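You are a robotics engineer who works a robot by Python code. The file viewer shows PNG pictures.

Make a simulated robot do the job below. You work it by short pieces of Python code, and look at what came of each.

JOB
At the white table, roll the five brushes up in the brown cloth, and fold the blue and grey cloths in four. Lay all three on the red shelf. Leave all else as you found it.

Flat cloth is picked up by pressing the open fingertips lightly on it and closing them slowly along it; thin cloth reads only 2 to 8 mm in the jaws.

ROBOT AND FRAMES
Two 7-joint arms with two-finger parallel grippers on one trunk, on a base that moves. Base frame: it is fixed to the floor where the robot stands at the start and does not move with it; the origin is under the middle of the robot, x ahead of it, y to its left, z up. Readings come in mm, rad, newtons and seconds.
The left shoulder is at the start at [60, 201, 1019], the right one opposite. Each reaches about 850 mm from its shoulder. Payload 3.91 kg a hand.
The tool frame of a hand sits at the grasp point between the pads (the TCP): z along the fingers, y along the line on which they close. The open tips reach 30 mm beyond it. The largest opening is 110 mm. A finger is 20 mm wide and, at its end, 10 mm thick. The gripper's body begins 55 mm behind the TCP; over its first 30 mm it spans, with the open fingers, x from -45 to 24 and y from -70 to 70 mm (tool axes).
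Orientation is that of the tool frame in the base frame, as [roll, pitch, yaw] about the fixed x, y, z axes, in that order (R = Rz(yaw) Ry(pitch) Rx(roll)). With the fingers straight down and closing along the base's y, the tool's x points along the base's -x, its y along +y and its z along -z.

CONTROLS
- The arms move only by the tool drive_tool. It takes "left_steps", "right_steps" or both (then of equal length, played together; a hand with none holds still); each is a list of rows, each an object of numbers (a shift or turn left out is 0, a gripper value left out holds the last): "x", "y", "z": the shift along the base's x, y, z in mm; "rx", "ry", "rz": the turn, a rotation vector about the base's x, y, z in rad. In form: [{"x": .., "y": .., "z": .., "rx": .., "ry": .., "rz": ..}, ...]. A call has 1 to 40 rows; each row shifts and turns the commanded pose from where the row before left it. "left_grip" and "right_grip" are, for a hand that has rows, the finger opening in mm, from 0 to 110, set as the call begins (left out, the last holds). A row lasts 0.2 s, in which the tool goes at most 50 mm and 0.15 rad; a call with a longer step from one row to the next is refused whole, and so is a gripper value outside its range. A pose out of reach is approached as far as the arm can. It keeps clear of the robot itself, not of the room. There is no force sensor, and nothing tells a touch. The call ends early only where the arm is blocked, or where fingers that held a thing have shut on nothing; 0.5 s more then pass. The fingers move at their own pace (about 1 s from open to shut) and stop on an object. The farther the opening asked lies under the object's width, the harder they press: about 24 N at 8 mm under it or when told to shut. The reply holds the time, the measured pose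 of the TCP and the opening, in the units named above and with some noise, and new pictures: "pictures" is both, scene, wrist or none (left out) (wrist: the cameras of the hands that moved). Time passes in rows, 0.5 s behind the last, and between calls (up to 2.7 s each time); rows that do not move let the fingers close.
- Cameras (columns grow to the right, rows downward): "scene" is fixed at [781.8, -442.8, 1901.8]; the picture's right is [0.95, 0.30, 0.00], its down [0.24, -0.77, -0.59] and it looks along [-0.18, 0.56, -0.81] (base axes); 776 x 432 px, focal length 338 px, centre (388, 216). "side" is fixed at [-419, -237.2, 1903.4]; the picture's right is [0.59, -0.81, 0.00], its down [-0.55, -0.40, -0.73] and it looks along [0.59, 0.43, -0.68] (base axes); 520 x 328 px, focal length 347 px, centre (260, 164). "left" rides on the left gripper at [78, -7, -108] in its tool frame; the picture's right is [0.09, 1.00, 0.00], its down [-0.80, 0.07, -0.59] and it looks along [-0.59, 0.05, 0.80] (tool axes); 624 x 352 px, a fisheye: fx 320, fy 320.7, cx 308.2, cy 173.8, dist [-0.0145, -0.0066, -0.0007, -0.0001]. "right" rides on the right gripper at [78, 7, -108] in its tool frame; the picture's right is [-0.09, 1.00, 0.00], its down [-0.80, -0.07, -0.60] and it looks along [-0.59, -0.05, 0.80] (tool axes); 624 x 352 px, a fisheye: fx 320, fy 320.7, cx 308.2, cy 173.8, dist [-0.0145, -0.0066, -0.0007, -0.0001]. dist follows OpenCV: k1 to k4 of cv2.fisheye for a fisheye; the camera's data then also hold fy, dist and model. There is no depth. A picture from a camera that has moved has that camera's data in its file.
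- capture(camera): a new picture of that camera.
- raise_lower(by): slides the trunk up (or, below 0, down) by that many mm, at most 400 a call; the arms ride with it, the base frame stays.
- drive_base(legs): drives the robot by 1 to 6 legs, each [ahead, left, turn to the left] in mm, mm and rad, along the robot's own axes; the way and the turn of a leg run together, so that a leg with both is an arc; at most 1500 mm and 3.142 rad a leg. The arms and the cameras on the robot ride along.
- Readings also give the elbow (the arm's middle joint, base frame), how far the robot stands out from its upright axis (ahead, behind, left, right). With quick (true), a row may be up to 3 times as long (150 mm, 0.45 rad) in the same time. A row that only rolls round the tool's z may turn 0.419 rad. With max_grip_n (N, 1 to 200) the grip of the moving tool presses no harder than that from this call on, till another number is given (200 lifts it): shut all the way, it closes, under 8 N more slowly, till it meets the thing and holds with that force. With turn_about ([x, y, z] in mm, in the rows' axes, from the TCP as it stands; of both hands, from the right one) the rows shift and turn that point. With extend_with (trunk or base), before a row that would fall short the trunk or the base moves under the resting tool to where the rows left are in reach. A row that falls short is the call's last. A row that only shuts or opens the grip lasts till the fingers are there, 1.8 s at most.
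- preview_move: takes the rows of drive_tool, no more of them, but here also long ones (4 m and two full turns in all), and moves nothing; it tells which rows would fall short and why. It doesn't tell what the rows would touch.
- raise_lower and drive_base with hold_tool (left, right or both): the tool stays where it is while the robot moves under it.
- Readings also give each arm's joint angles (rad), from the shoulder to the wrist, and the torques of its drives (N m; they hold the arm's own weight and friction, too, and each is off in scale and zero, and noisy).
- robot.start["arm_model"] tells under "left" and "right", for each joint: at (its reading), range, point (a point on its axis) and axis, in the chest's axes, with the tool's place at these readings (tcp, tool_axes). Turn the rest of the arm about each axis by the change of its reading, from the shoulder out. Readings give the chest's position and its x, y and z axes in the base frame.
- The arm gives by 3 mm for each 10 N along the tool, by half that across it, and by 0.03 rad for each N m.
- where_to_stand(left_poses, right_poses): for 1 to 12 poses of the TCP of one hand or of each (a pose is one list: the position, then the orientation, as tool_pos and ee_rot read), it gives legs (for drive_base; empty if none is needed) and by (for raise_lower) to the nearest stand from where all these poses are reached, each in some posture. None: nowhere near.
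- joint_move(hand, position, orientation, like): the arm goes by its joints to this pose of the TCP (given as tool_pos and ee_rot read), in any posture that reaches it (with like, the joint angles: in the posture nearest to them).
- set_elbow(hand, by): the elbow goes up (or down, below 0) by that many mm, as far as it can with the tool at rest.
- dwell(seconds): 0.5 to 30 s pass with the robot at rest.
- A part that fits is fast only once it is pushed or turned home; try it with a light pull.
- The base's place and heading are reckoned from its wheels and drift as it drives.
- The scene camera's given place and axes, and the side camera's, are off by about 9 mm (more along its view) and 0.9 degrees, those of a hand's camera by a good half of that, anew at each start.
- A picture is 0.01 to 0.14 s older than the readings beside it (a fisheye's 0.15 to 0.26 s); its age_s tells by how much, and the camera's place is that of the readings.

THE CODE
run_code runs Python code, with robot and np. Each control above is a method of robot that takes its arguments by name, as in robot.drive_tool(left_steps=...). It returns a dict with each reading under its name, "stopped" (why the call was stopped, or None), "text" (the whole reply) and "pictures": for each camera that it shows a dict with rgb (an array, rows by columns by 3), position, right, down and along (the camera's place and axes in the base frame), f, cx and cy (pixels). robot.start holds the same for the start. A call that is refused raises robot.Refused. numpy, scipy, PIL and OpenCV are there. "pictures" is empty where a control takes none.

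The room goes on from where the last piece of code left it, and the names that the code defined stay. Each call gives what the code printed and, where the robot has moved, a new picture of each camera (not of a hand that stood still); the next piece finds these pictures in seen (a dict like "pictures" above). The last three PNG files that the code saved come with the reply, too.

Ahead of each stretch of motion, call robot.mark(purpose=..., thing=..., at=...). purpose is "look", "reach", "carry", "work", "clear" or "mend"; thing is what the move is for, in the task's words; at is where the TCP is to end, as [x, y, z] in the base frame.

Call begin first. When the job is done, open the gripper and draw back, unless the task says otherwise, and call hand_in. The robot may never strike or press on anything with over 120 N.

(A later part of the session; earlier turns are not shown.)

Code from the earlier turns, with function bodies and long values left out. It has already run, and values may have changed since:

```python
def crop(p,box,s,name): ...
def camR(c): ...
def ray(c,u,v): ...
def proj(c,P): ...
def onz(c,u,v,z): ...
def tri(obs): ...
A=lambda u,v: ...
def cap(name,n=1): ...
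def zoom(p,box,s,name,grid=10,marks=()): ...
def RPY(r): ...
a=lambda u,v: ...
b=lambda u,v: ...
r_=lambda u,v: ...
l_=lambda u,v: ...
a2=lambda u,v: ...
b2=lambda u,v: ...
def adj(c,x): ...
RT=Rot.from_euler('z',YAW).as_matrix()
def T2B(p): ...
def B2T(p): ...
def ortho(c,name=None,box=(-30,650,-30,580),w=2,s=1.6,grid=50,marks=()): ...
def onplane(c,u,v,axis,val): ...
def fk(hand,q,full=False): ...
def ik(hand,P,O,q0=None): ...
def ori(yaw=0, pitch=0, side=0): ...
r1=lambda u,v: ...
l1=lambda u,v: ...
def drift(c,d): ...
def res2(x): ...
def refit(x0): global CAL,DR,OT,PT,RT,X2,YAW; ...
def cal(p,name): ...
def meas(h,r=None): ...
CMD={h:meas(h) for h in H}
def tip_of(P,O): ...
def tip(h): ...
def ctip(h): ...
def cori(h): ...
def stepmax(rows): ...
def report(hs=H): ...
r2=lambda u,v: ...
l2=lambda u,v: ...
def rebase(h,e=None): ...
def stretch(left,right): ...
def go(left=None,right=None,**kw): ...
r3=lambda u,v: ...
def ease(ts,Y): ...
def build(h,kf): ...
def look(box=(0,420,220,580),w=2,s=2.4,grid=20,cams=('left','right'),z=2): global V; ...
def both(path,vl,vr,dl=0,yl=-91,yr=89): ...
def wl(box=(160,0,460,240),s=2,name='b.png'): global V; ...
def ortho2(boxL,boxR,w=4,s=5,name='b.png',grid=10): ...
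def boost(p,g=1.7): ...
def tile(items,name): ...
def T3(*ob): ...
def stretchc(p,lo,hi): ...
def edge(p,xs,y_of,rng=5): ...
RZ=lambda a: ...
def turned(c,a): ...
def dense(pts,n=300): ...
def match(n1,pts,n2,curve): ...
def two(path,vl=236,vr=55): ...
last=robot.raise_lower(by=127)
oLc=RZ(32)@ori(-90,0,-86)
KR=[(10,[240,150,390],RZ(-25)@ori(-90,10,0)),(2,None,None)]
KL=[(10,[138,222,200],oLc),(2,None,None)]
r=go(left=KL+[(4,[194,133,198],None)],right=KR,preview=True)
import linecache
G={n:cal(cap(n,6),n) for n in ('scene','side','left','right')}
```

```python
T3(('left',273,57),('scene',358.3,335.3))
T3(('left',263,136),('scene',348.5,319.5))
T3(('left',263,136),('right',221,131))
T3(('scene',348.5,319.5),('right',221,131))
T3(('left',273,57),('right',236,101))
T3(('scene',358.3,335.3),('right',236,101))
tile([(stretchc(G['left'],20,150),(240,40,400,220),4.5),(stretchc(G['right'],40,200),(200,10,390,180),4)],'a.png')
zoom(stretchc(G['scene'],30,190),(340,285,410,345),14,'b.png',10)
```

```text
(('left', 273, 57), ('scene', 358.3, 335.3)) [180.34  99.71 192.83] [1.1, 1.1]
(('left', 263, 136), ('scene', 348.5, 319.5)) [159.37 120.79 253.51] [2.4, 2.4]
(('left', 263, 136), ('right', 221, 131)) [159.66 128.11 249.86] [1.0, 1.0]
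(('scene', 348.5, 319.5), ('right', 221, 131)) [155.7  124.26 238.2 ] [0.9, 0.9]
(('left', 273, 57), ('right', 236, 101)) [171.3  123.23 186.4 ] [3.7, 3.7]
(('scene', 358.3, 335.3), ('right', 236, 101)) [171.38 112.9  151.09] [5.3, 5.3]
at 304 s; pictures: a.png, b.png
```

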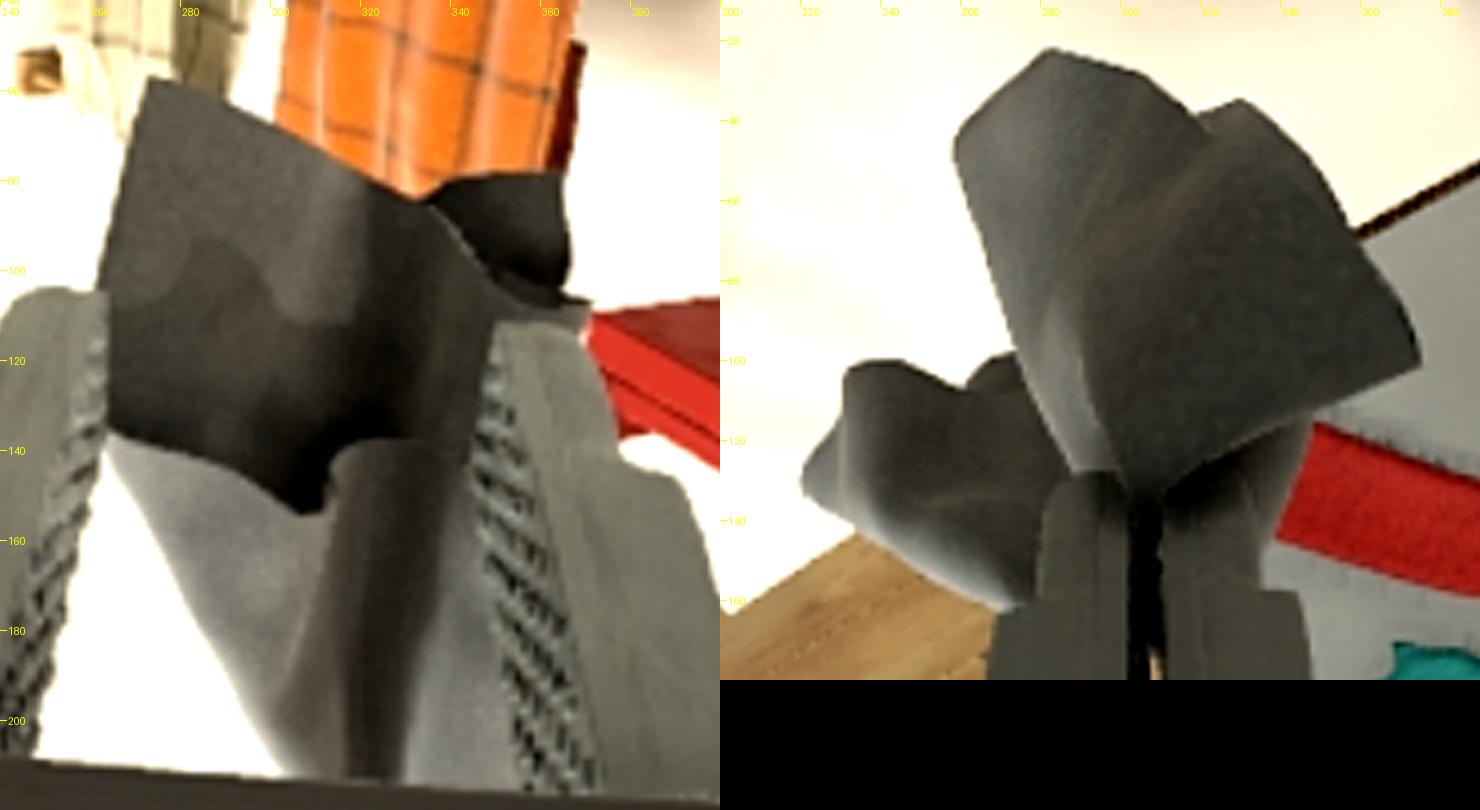

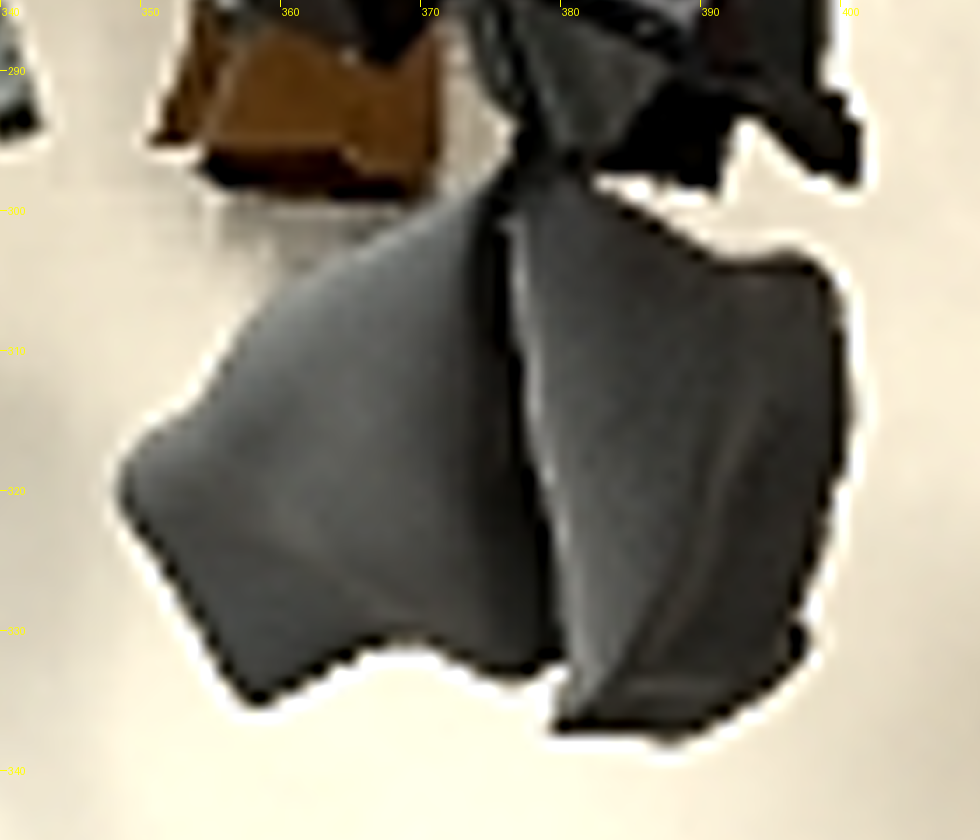

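```python
E2=match('left',[(285,61),(300,68),(315,76),(333,84)],'scene',[(358.3,335.3),(363,333),(368,331),(372,332),(377,333.5),(380,332)])
E1=match('left',[(269,75),(264,100)],'scene',[(358.3,335.3),(354,329),(348.5,319.5)])
K=np.array([180.3,99.7,192.8])
n=np.cross(E1[1]-K,E2[1]-K); n/=np.linalg.norm(n); print('normal',n)
print(last['left_joints'] if 'left_joints' in last else list(last.keys()))
print(np.round(meas('left')[1].T@RT,2))
```

```text
(285, 61) 0.0 [189. 104. 196.] [361. 334.]
(300, 68) 0.0 [201. 109. 202.] [366. 332.]
(315, 76) 0.0 [218. 108. 210.] [372. 332.]
(333, 84) 0.2 [239. 108. 220.] [380. 332.]
(269, 75) 0.0 [172. 108. 206.] [355. 331.]
(264, 100) 0.0 [167. 112. 226.] [353. 327.]
normal [-0.22  0.89 -0.41]
['stopped', 'text', 't', 'left_tool_pos', 'left_ee_rot', 'left_gripper_width', 'left_joint angles', 'left_joint torques', 'left_elbow', 'right_tool_pos', 'right_ee_rot', 'right_gripper_width', 'right_joint angles', 'right_joint torques', 'right_elbow', "left joints allow a turn about the tool's z of", "right joints allow a turn about the tool's z of", 'trunk travel left (down, up)', 'robot x, y, heading', 'stands out', 'chest position', 'chest axes', 'pictures']
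[[-0.03  0.06 -1.  ]
 [ 0.85  0.53  0.  ]
 [ 0.53 -0.85 -0.07]]
at 304 s; pictures: none, as the robot has not moved
```

```python
print(last['right_joint angles'],last["right joints allow a turn about the tool's z of"]); print(last['left_joint angles'],last["left joints allow a turn about the tool's z of"])
def axes_ori(z,y):
    z=np.array(z,float); z/=np.linalg.norm(z); y=np.array(y,float); y-=z*(y@z); y/=np.linalg.norm(y); x=np.cross(y,z)
    return np.stack([x,y,z],1)
print(np.round(ori(-90,0,-86),2)); print(np.round(oLc,2)); print(np.round(CMD['left'][1],2)); print(np.round(RT,3))
```

```text
[-1.14, 0.749, -1.438, 1.461, 0.368, 1.3, 1.761] [1.745, -5.411]
[0.97, 2.061, 1.07, 2.285, -0.021, -0.588, -2.346] [3.491, -5.236]
[[-0.    1.    0.  ]
 [ 0.07  0.   -1.  ]
 [-1.   -0.   -0.07]]
[[-0.04  0.85  0.53]
 [ 0.06  0.53 -0.85]
 [-1.   -0.   -0.07]]
[[-0.05  0.73  0.68]
 [ 0.05  0.69 -0.73]
 [-1.   -0.   -0.07]]
[[ 0.98 -0.2   0.  ]
 [ 0.2   0.98  0.  ]
 [ 0.    0.    1.  ]]
at 304 s; pictures: none, as the robot has not moved
```

```python
oR1=RZ(-75)@ori(-90,0,0)
oR_now=RT.T@CMD['right'][1]
oR1=RZ(-50)@oR_now
oL1=axes_ori([0.81,-0.59,0.10],[0.56,0.77,-0.32]); print(np.round(oL1,2))
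go(left=[(8,[135,199,215],oL1)],right=[(8,None,oR1)],preview=True)
```

```text
[[-0.11  0.58  0.8 ]
 [-0.31  0.75 -0.59]
 [-0.94 -0.32  0.1 ]]
{'left': (np.float64(5.7), np.float64(0.087)), 'right': (np.float64(0.8), np.float64(0.145))} 9
left hand would fall short: row 7, 8 (row 7: the arm would meet the robot's body; short by 5.0 mm and 0.07 rad; the last pose is in reach with the trunk moved by -50.0 mm; with extend_with the robot looks for a place from which the rows are in reach)
at 304 s; pictures: scene, side
```

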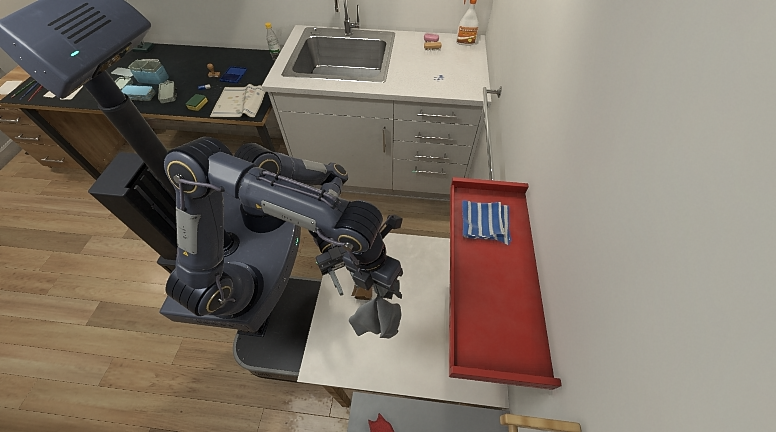

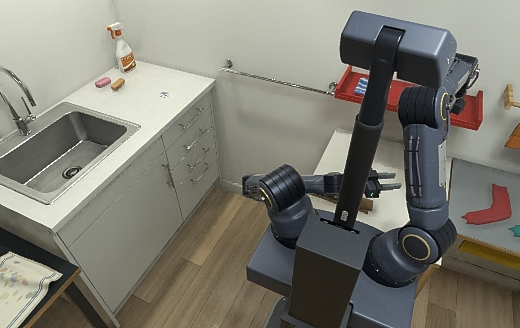

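```python
oR1=RZ(-60)@oR_now
oL1=axes_ori([0.69,-0.72,0.05],[0.68,0.65,-0.32]); print(np.round(oL1,2))
go(left=[(10,[184,219,215],oL1)],right=[(10,[280,150,390],oR1)],preview=True)
```

```text
[[-0.2   0.69  0.69]
 [-0.26  0.64 -0.72]
 [-0.95 -0.32  0.05]]
{'left': (np.float64(5.9), np.float64(0.055)), 'right': (np.float64(6.1), np.float64(0.142))} 11
every row is in reach
at 304 s; pictures: scene, side
```

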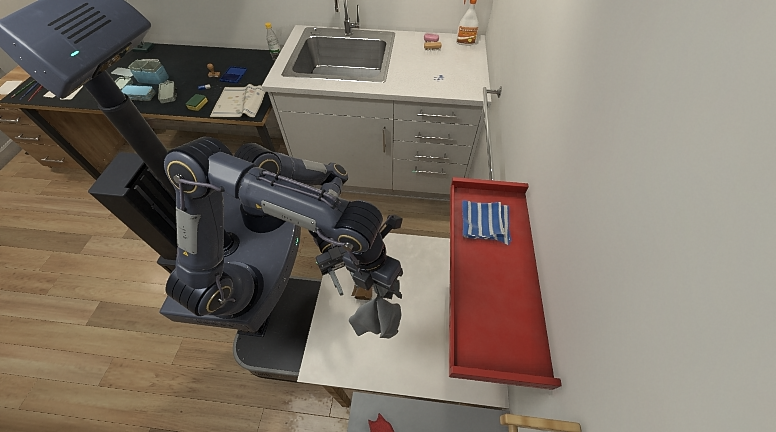

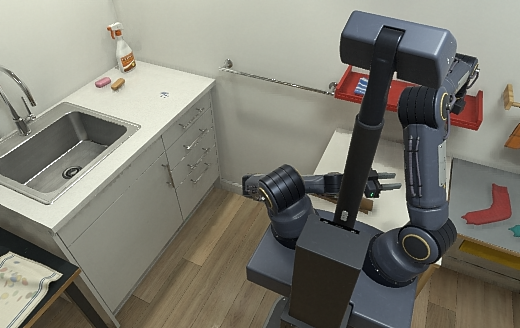

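```python
go(left=[(11,[184,219,215],oL1),(2,None,None)],right=[(11,[280,150,390],oR1),(2,None,None)],mark=('mend','grey cloth','left'))
G={n:cal(cap(n,6),n) for n in ('scene','side','left','right')}
tile([(stretchc(G['left'],20,170),(220,20,420,220),3.6),(stretchc(G['right'],40,220),(150,0,390,200),3.2)],'a.png')
zoom(stretchc(G['scene'],30,200),(330,260,440,350),10,'b.png',10)
```

```text
t 306.7 stopped None
  left tip [183.71 217.86 214.52] err [-0.37 -1.21 -0.47] rot err [ 0.07 -0.04  0.21] w 40.0
  right tip [279.75 150.2  389.6 ] err [-0.18  0.3  -0.42] rot err [-0.19  0.16  0.08] w 1.9
at 308 s; pictures: scene, right, left, side, a.png, b.png
```

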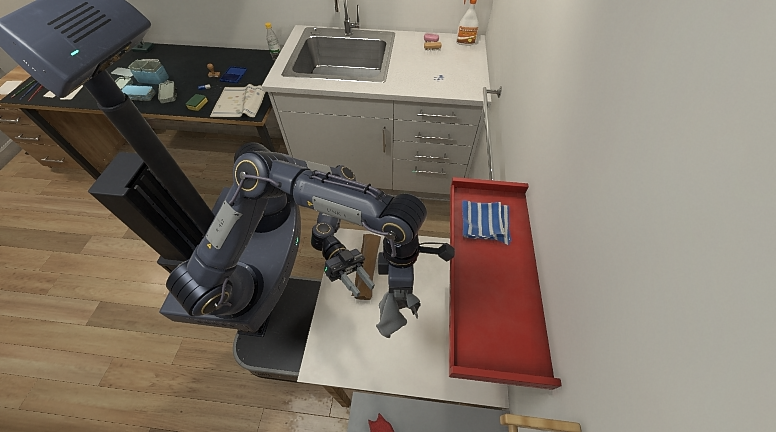

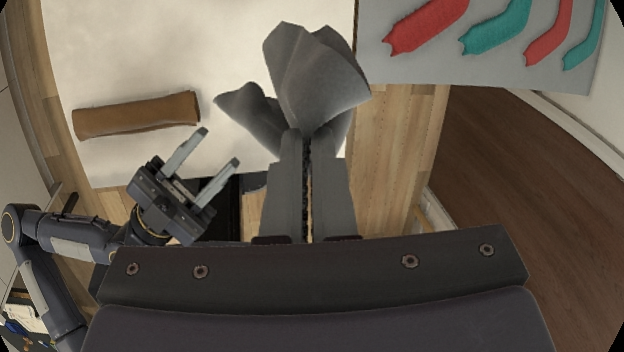

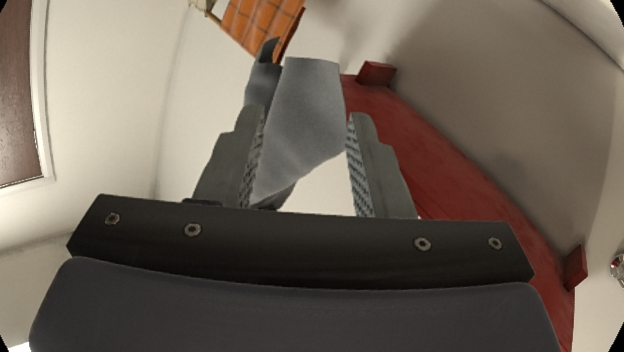

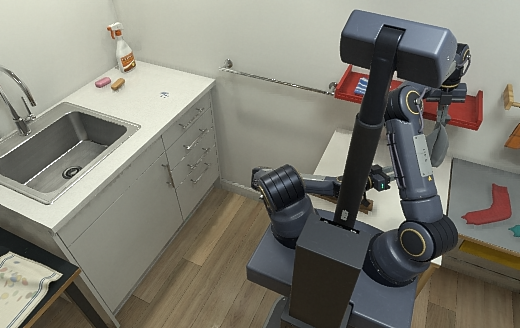

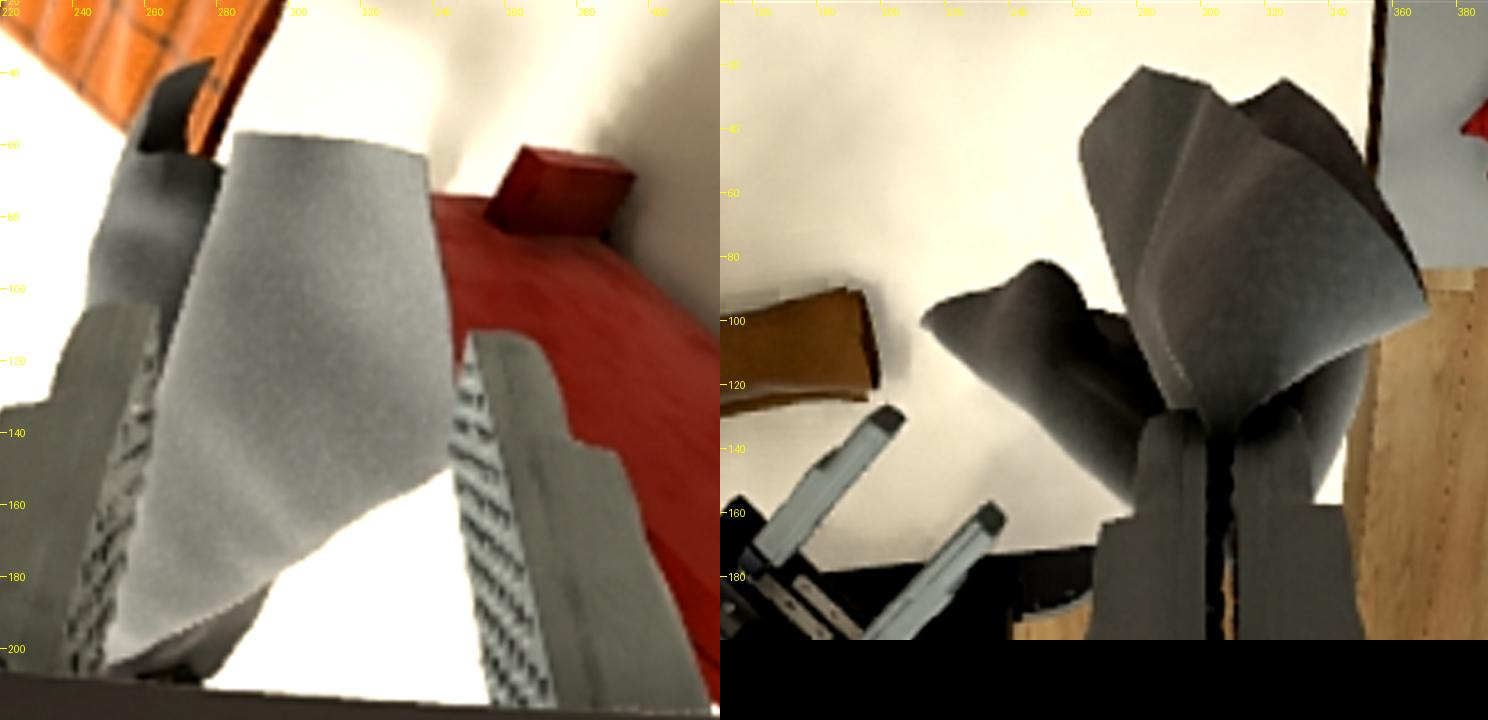

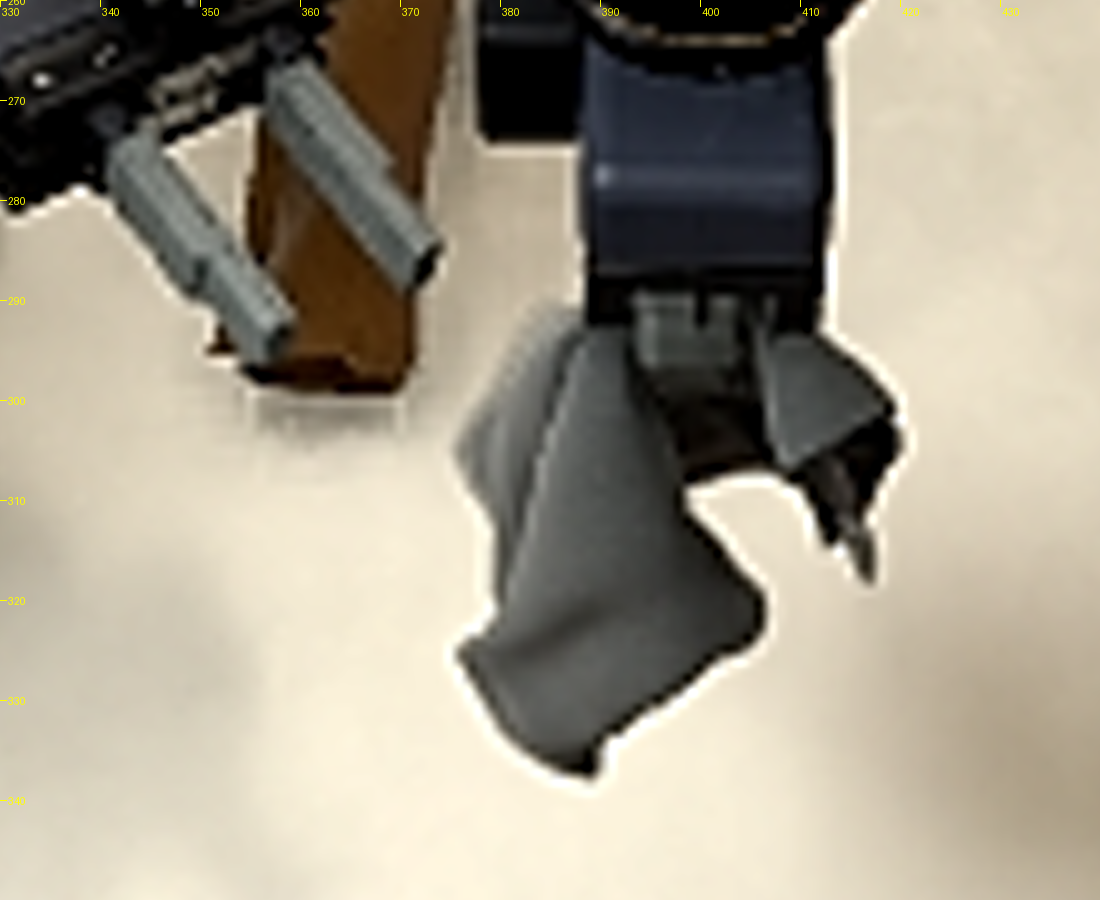

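```python
for nm,P in (('K',[207,177,193]),('E1',[215,206,252])):
    print(nm,{n:np.round(proj(G[n],T2B(P))) for n in G})
T3(('right',213,100),('scene',375.5,304.5))
T3(('right',213,100),('left',346,148))
T3(('right',213,100),('left',338,63))
T3(('scene',375.5,304.5),('left',338,63))
T3(('scene',375.5,304.5),('left',285,57))
T3(('scene',375.5,304.5),('left',346,148))
T3(('scene',389,338),('left',279,36))
T3(('scene',375.5,325),('left',259,62))
T3(('right',250,82),('left',346,148))
T3(('right',250,82),('left',338,63))
zoom(boost(G['side']) if 'boost' in globals() else G['side'],(410,80,480,170),10,'a.png',10)
zoom(stretchc(G['right'],20,160),(200,60,310,170),9,'b.png',10)
zoom(stretchc(G['left'],30,190),(230,20,370,220),5,'c.png',10)
```

```text
K {'scene': array([372., 308.]), 'side': array([412., 173.]), 'left': array([305.,  50.]), 'right': array([252., 116.])}
E1 {'scene': array([376., 290.]), 'side': array([409., 157.]), 'left': array([305., 156.]), 'right': array([224., 137.])}
(('right', 213, 100), ('scene', 375.5, 304.5)) [205.28 223.92 113.27] [6.7, 6.7]
(('right', 213, 100), ('left', 346, 148)) [252.63 210.51 248.91] [1.1, 1.1]
(('right', 213, 100), ('left', 338, 63)) [220.63 208.85 187.7 ] [13.7, 13.7]
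(('scene', 375.5, 304.5), ('left', 338, 63)) [216.45 192.1  190.51] [2.7, 2.7]
(('scene', 375.5, 304.5), ('left', 285, 57)) [210.18 175.5  205.58] [10.3, 10.3]
(('scene', 375.5, 304.5), ('left', 346, 148)) [223.16 199.61 227.77] [23.0, 23.0]
(('scene', 389, 338), ('left', 279, 36)) [262.85  94.71 218.46] [0.8, 0.8]
(('scene', 375.5, 325), ('left', 259, 62)) [226.15 121.26 230.9 ] [0.9, 0.9]
(('right', 250, 82), ('left', 346, 148)) [280.09 184.9  270.54] [10.3, 10.3]
(('right', 250, 82), ('left', 338, 63)) [249.49 174.76 201.24] [2.1, 2.1]
at 308 s; pictures: a.png, b.png, c.png
```

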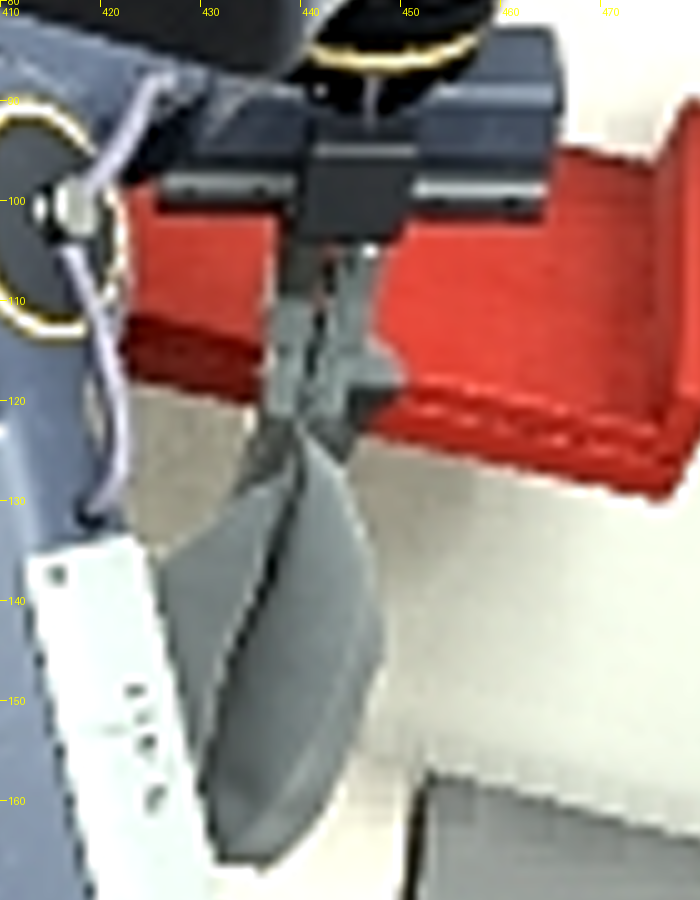

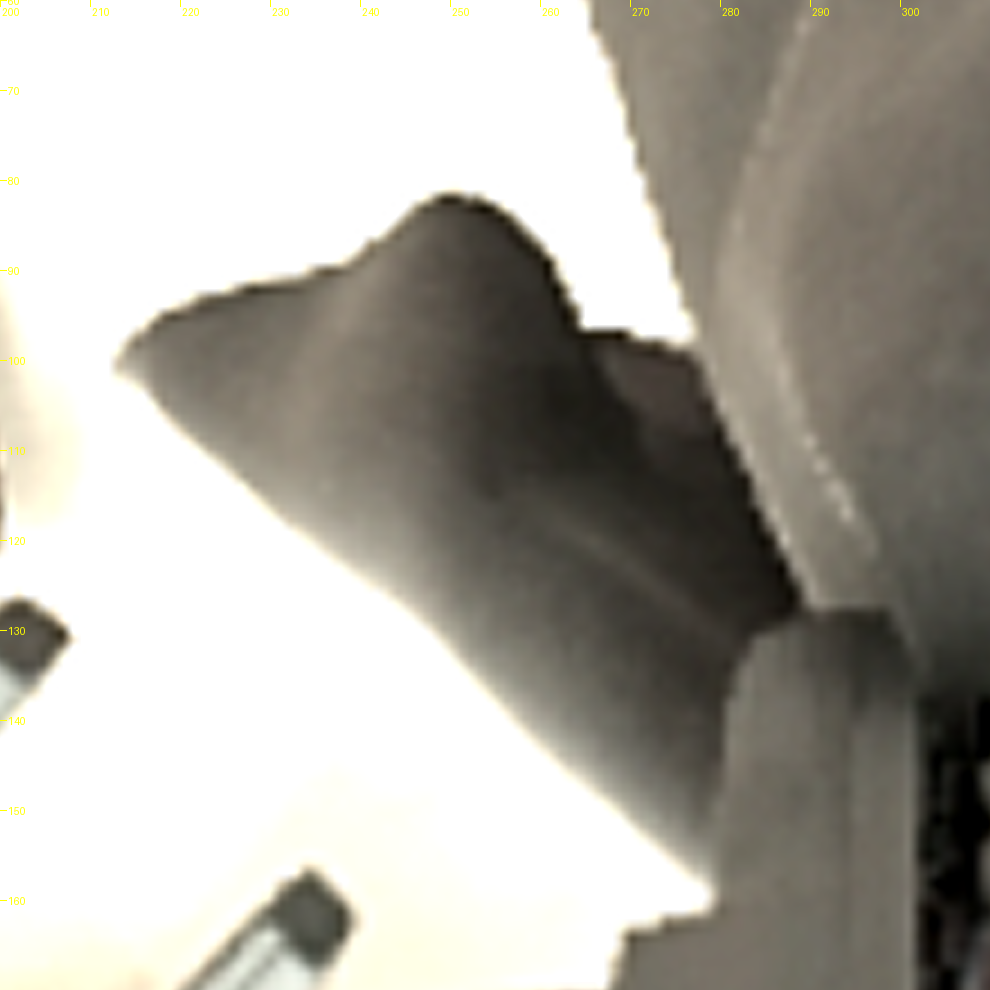

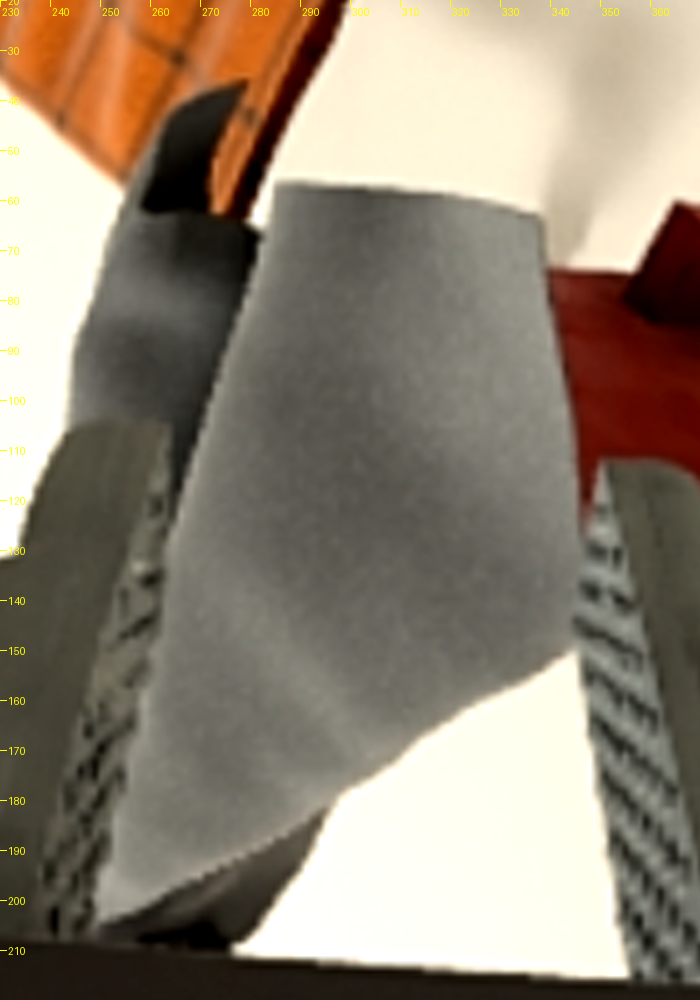

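```python
Gp=G
G={n:cal(cap(n,8),n) for n in ('scene','side','left','right')}
for n in G: print(n,np.abs(G[n]['rgb'].astype(float)-Gp[n]['rgb']).max())
tile([(stretchc(G['left'],20,170),(220,20,420,220),3.6),(stretchc(G['right'],40,220),(150,0,390,200),3.2)],'a.png')
zoom(stretchc(G['scene'],30,200),(360,275,430,345),14,'b.png',10)
```

```text
scene 111.0
side 7.0
left 11.0
right 7.0
at 308 s; pictures: a.png, b.png
```

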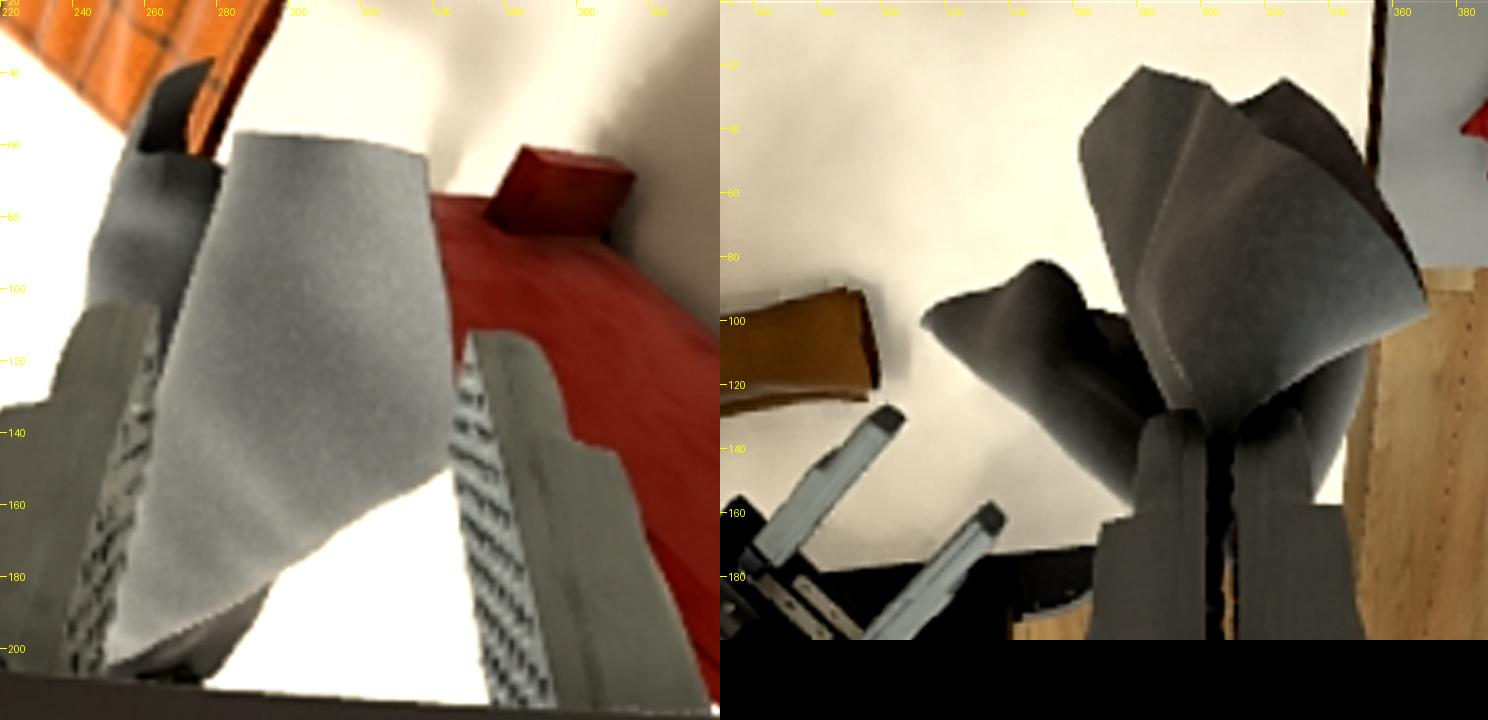

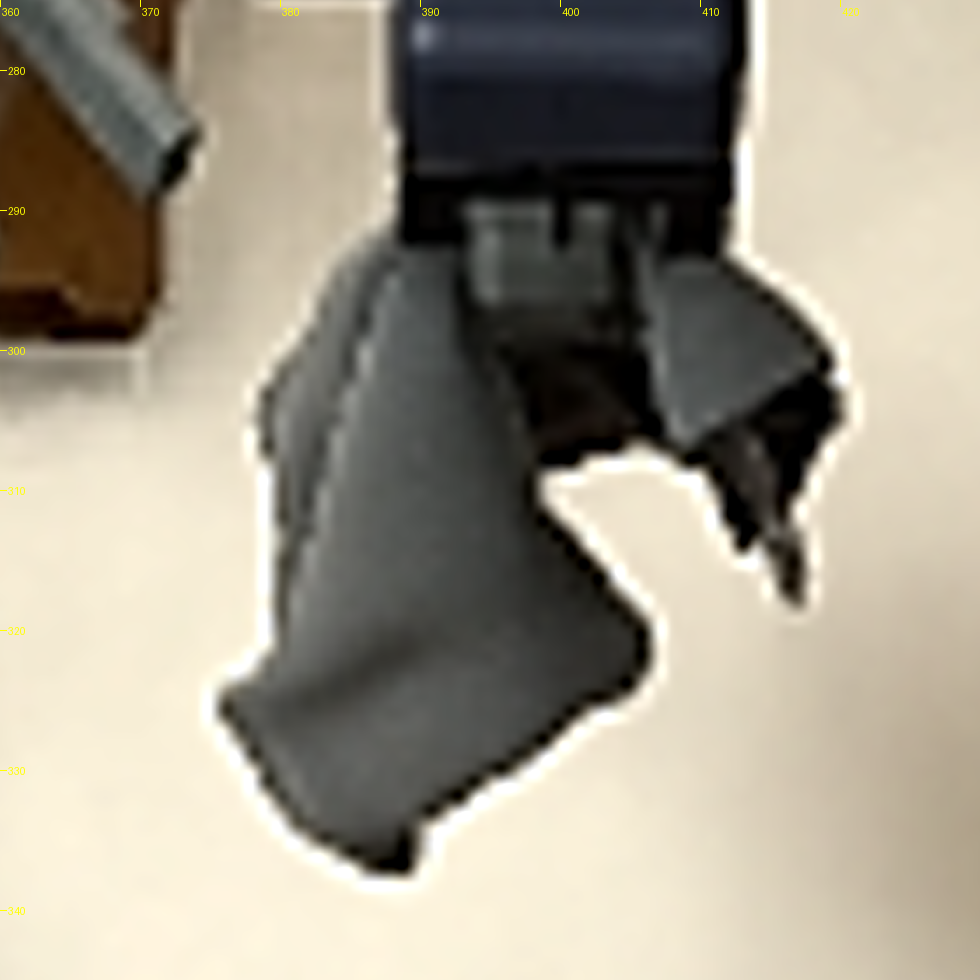

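```python
def epi(n1,px,n2,ds=np.arange(60,400,20)):
    c=G[n1]; o=np.array(c['position']); d=ray(c,*px); d=d/np.linalg.norm(d)
    return [(np.round(B2T(o+d*s)),proj(G[n2],o+d*s)) for s in ds]
for px in [(285,57),(310,58),(338,63),(344,110),(346,148)]:
    print(px)
    for (P,q),(P2,q2) in zip(epi('left',px,'scene',np.arange(170,290,15)),epi('left',px,'right',np.arange(170,290,15))):
        print('   ',P,np.round(q),np.round(q2),round(np.linalg.norm(P-[280,150,390])))
```

```text
(285, 57)
    [188. 183. 196.] [365. 305.] [248. 133.] 217
    [198. 174. 200.] [368. 308.] [256. 126.] 208
    [208. 164. 205.] [371. 311.] [264. 119.] 199
    [218. 154. 210.] [375. 315.] [273. 111.] 190
    [228. 144. 215.] [378. 318.] [283. 104.] 183
    [239. 134. 220.] [381. 322.] [292.  96.] 176
    [249. 124. 224.] [385. 325.] [303.  87.] 171
    [259. 114. 229.] [388. 329.] [313.  79.] 166
(310, 58)
    [197. 192. 191.] [369. 303.] [240. 125.] 220
    [208. 182. 196.] [372. 306.] [247. 117.] 209
    [219. 173. 200.] [376. 309.] [255. 109.] 201
    [230. 164. 204.] [379. 312.] [263. 100.] 193
    [241. 155. 209.] [383. 316.] [271.  92.] 185
    [252. 146. 213.] [387. 319.] [280.  82.] 179
    [263. 136. 218.] [391. 322.] [289.  73.] 173
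    [274. 127. 222.] [394. 326.] [299.  63.] 170
(338, 63)
    [206. 202. 187.] [373. 300.] [230. 117.] 222
    [218. 194. 191.] [377. 303.] [236. 108.] 213
    [230. 186. 195.] [381. 306.] [243.  99.] 205
    [242. 178. 200.] [384. 309.] [249.  89.] 196
    [254. 169. 204.] [388. 311.] [257.  80.] 189
    [266. 161. 208.] [392. 314.] [264.  69.] 183
    [278. 153. 212.] [397. 317.] [272.  59.] 178
    [289. 145. 216.] [401. 320.] [281.  48.] 174
(344, 110)
    [208. 218. 207.] [374. 292.] [215. 124.] 208
    [220. 211. 213.] [378. 294.] [220. 116.] 197
    [232. 204. 218.] [382. 296.] [225. 107.] 187
    [244. 197. 224.] [386. 298.] [230.  97.] 176
    [256. 191. 230.] [390. 301.] [236.  87.] 167
    [268. 184. 236.] [395. 303.] [242.  77.] 158
    [281. 177. 241.] [399. 305.] [248.  66.] 151
    [293. 170. 247.] [403. 307.] [255.  54.] 145
(346, 148)
    [207. 231. 222.] [374. 286.] [203. 133.] 200
    [219. 225. 229.] [378. 287.] [206. 125.] 188
    [231. 220. 236.] [382. 288.] [209. 117.] 176
    [243. 214. 243.] [386. 290.] [212. 108.] 165
    [255. 208. 250.] [390. 291.] [216.  99.] 154
    [267. 203. 258.] [395. 293.] [220.  89.] 143
    [278. 197. 265.] [399. 294.] [225.  78.] 134
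    [290. 191. 272.] [404. 296.] [230.  66.] 125
at 308 s; pictures: none, as the robot has not moved
```

```python
oL2=axes_ori([0.0,-1,0.04],[0.93,0,-0.37]); print(np.round(oL2,2))
r=go(left=[(8,[236,226,219],oL2)],preview=True)
if 'every row' in r['text']:
    go(left=[(8,[236,226,219],oL2)],mark=('mend','grey cloth','left'))
    G={n:cal(cap(n,6),n) for n in ('scene','side','left','right')}
    tile([(stretchc(G['left'],20,170),(220,20,420,220),3.6),(stretchc(G['right'],40,220),(150,0,390,200),3.2)],'a.png')
    zoom(stretchc(G['scene'],30,200),(350,265,430,345),12,'b.png',10)
```

```text
[[-0.37  0.93  0.  ]
 [-0.04 -0.01 -1.  ]
 [-0.93 -0.37  0.04]]
{'left': (np.float64(13.8), np.float64(0.141))} 8
every row is in reach
t 309.7 stopped None
  left tip [236.02 225.1  218.03] err [-0.04 -0.9  -0.97] rot err [-0.01  0.08  0.12] w 40.0
at 310 s; pictures: scene, left, side, a.png, b.png
```

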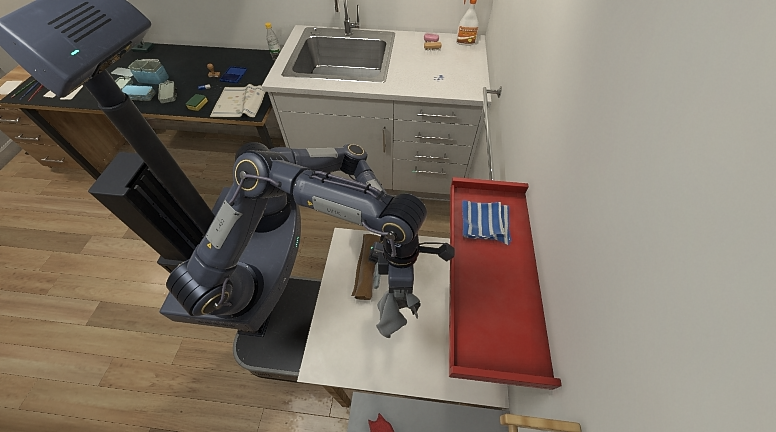

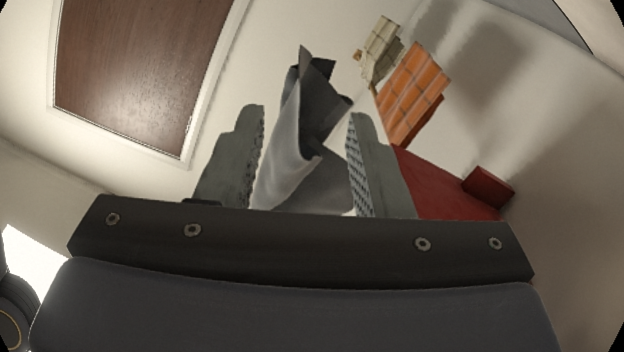

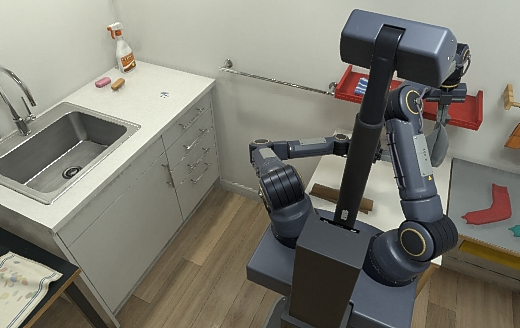

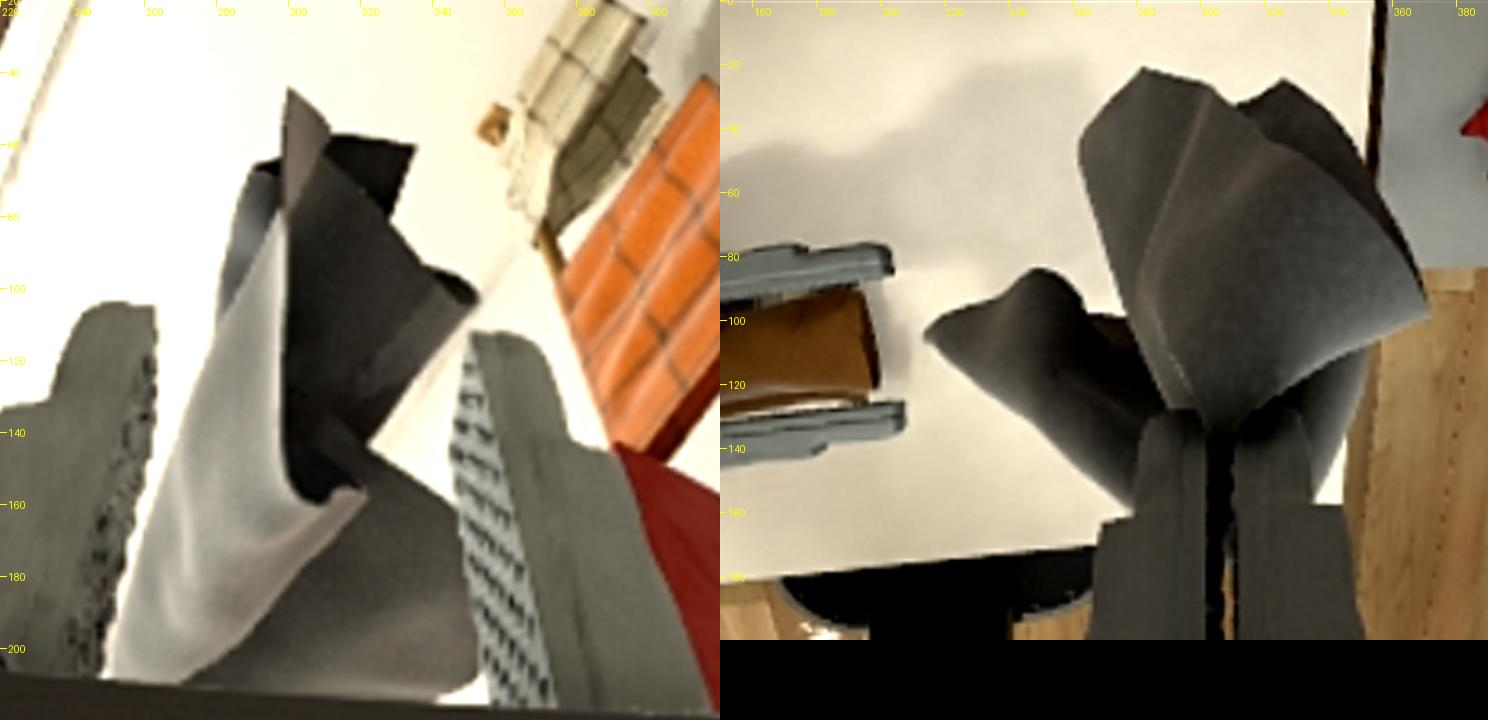

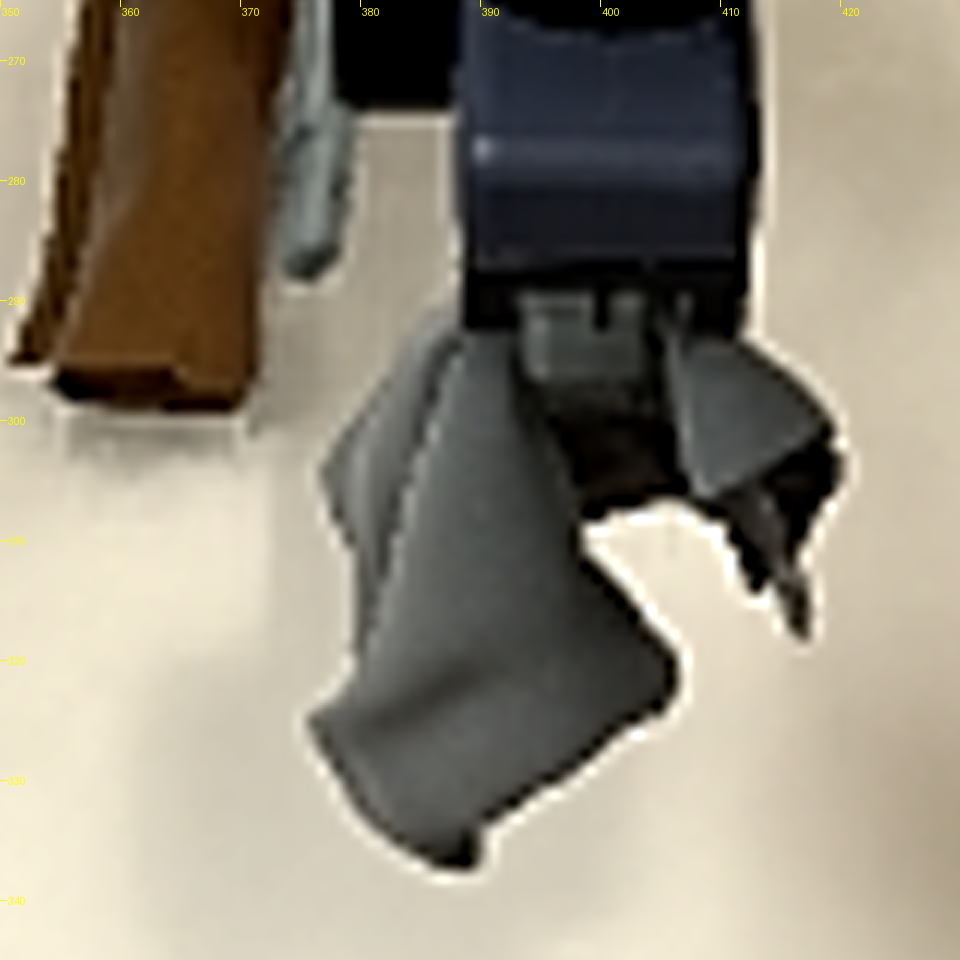

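```python
G['l0']=Gp['left']
K=T3(('left',300,44),('scene',376.5,304))
T3(('left',300,44),('l0',338,63))
A=T3(('left',299,100),('l0',344,110))
B=T3(('left',302,154),('l0',346,148))
T3(('left',302,154),('right',214,104))
T3(('left',312,57),('l0',310,58))
P,O=meas('left'); Ot=RT.T@O
for X in (K,A,B): print((X-tip('left'))@Ot)
```

```text
(('left', 300, 44), ('scene', 376.5, 304)) [218.1  190.8  192.07] [0.2, 0.2]
(('left', 300, 44), ('l0', 338, 63)) [218.02 194.11 191.26] [0.1, 0.1]
(('left', 299, 100), ('l0', 344, 110)) [230.07 205.46 216.68] [0.5, 0.5]
(('left', 302, 154), ('l0', 346, 148)) [244.67 212.67 243.33] [1.2, 1.2]
(('left', 302, 154), ('right', 214, 104)) [245.64 212.13 242.05] [0.7, 0.7]
(('left', 312, 57), ('l0', 310, 58)) [230.86 163.15 204.24] [0.5, 0.5]
[32.03 -6.59 33.19]
[ 4.21 -4.77 19.56]
[-26.21  -1.18  13.45]
at 310 s; pictures: none, as the robot has not moved
```

```python
pL=ctip('left')+Ot@np.array([2,-4,46]); print(pL)
go(left=[(5,pL,None)],lg=30,mark=('mend','grey cloth','left'),quiet=True)
go(left=[(6,None,None)],lg=0,max_grip_n=20)
G={n:cal(cap(n,4),n) for n in ('scene','side','left','right')}
tile([(stretchc(G['left'],20,170),(220,20,420,220),3.6),(stretchc(G['right'],40,220),(150,0,390,200),3.2)],'a.png')
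```

```text
[231.64 180.01 220.47]
t 313.3 stopped None
  left tip [231.84 178.52 219.8 ] err [ 0.15 -1.5  -0.74] rot err [-0.13  0.07  0.09] w 1.8
at 313 s; pictures: scene, left, side, a.png
```

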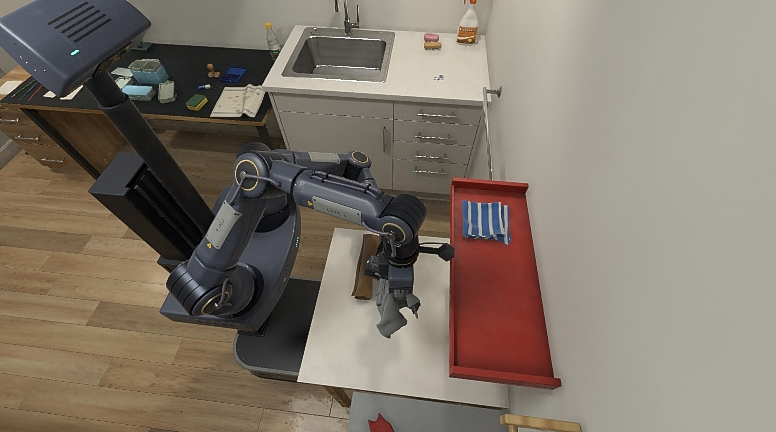

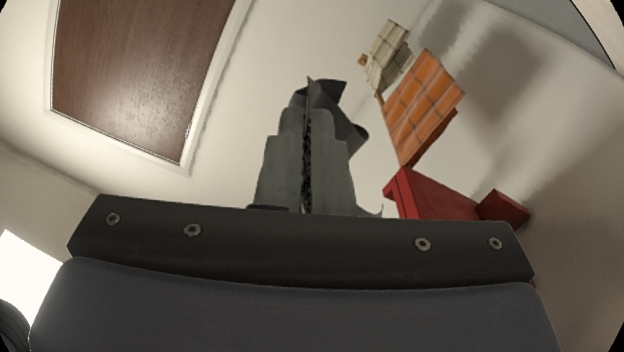

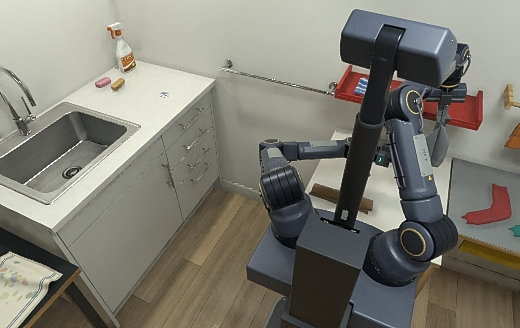

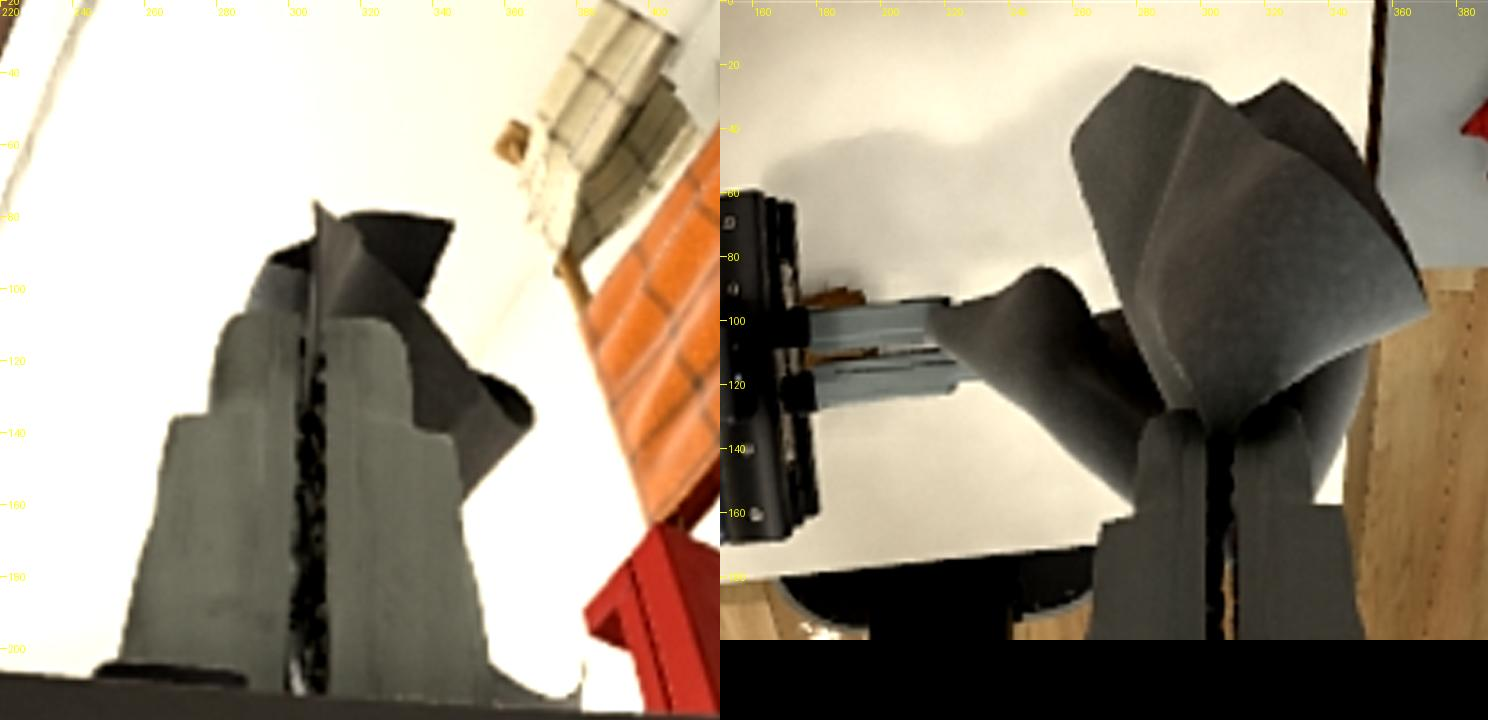

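```python
ks=sorted([k for k in linecache.cache if k.startswith('code')],key=lambda k:int(k[4:]))
print([np.round(j['range'],2) for j in robot.start['arm_model']['right']['joints']] if isinstance(robot.start['arm_model']['right'],dict) and 'joints' in robot.start['arm_model']['right'] else robot.start['arm_model']['right'])
KL=[(5,[236,235,290],ori(-90,0,-62)),(5,[240,275,375],ori(-90,0,-28))]
KR=[(5,[268,135,345],ori(-160,0,4)),(5,[245,135,285],ori(-140,0,12))]
oRg=RZ(-25)@ori(-90,0,84)
KR2=[(4,[215,110,275],ori(-125,8,30)),(8,[185,130,190],oRg)]
r=go(left=KL+[(12,None,None)],right=KR+KR2,preview=True)
```

```text
{'at': [0.21817, 0.39026, -0.04817, 1.41372, -0.33493, 1.2603, -0.17104], 'range': [[-2.25147, 2.25147], [-1.46608, 2.05949], [-2.56563, 2.56563], [0.03491, 2.6529], [-2.86234, 2.86234], [-2.00713, 2.00713], [-3.00197, 3.00197]], 'point': [[58.2, -145.6, -150.7], [57.9, -200.7, 0.5], [95.3, -240.6, 85.8], [182.8, -333.8, 284.9], [276.6, -350.0, 254.7], [475.8, -384.5, 190.5], [476.1, -384.5, 120.5]], 'axis': [[0.002, 0.3422, -0.9396], [0.2158, 0.9173, 0.3346], [0.3697, -0.3939, 0.8415], [0.2591, 0.9135, 0.3137], [0.9392, -0.1624, -0.3026], [0.1706, 0.9853, 0.0005], [0.0032, 0.0, -1.0]], 'slides': [False, False, False, False, False, False, False], 'tcp': [476.5, -384.5, -14.5], 'tool_axes': [[-1.0, 0.0004, -0.0032], [0.0004, 1.0, 0.0], [0.0032, 0.0, -1.0]]}
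{'left': (np.float64(22.3), np.float64(0.145)), 'right': (np.float64(17.5), np.float64(0.144))} 24
every row is in reach
at 313 s; pictures: scene, side
```

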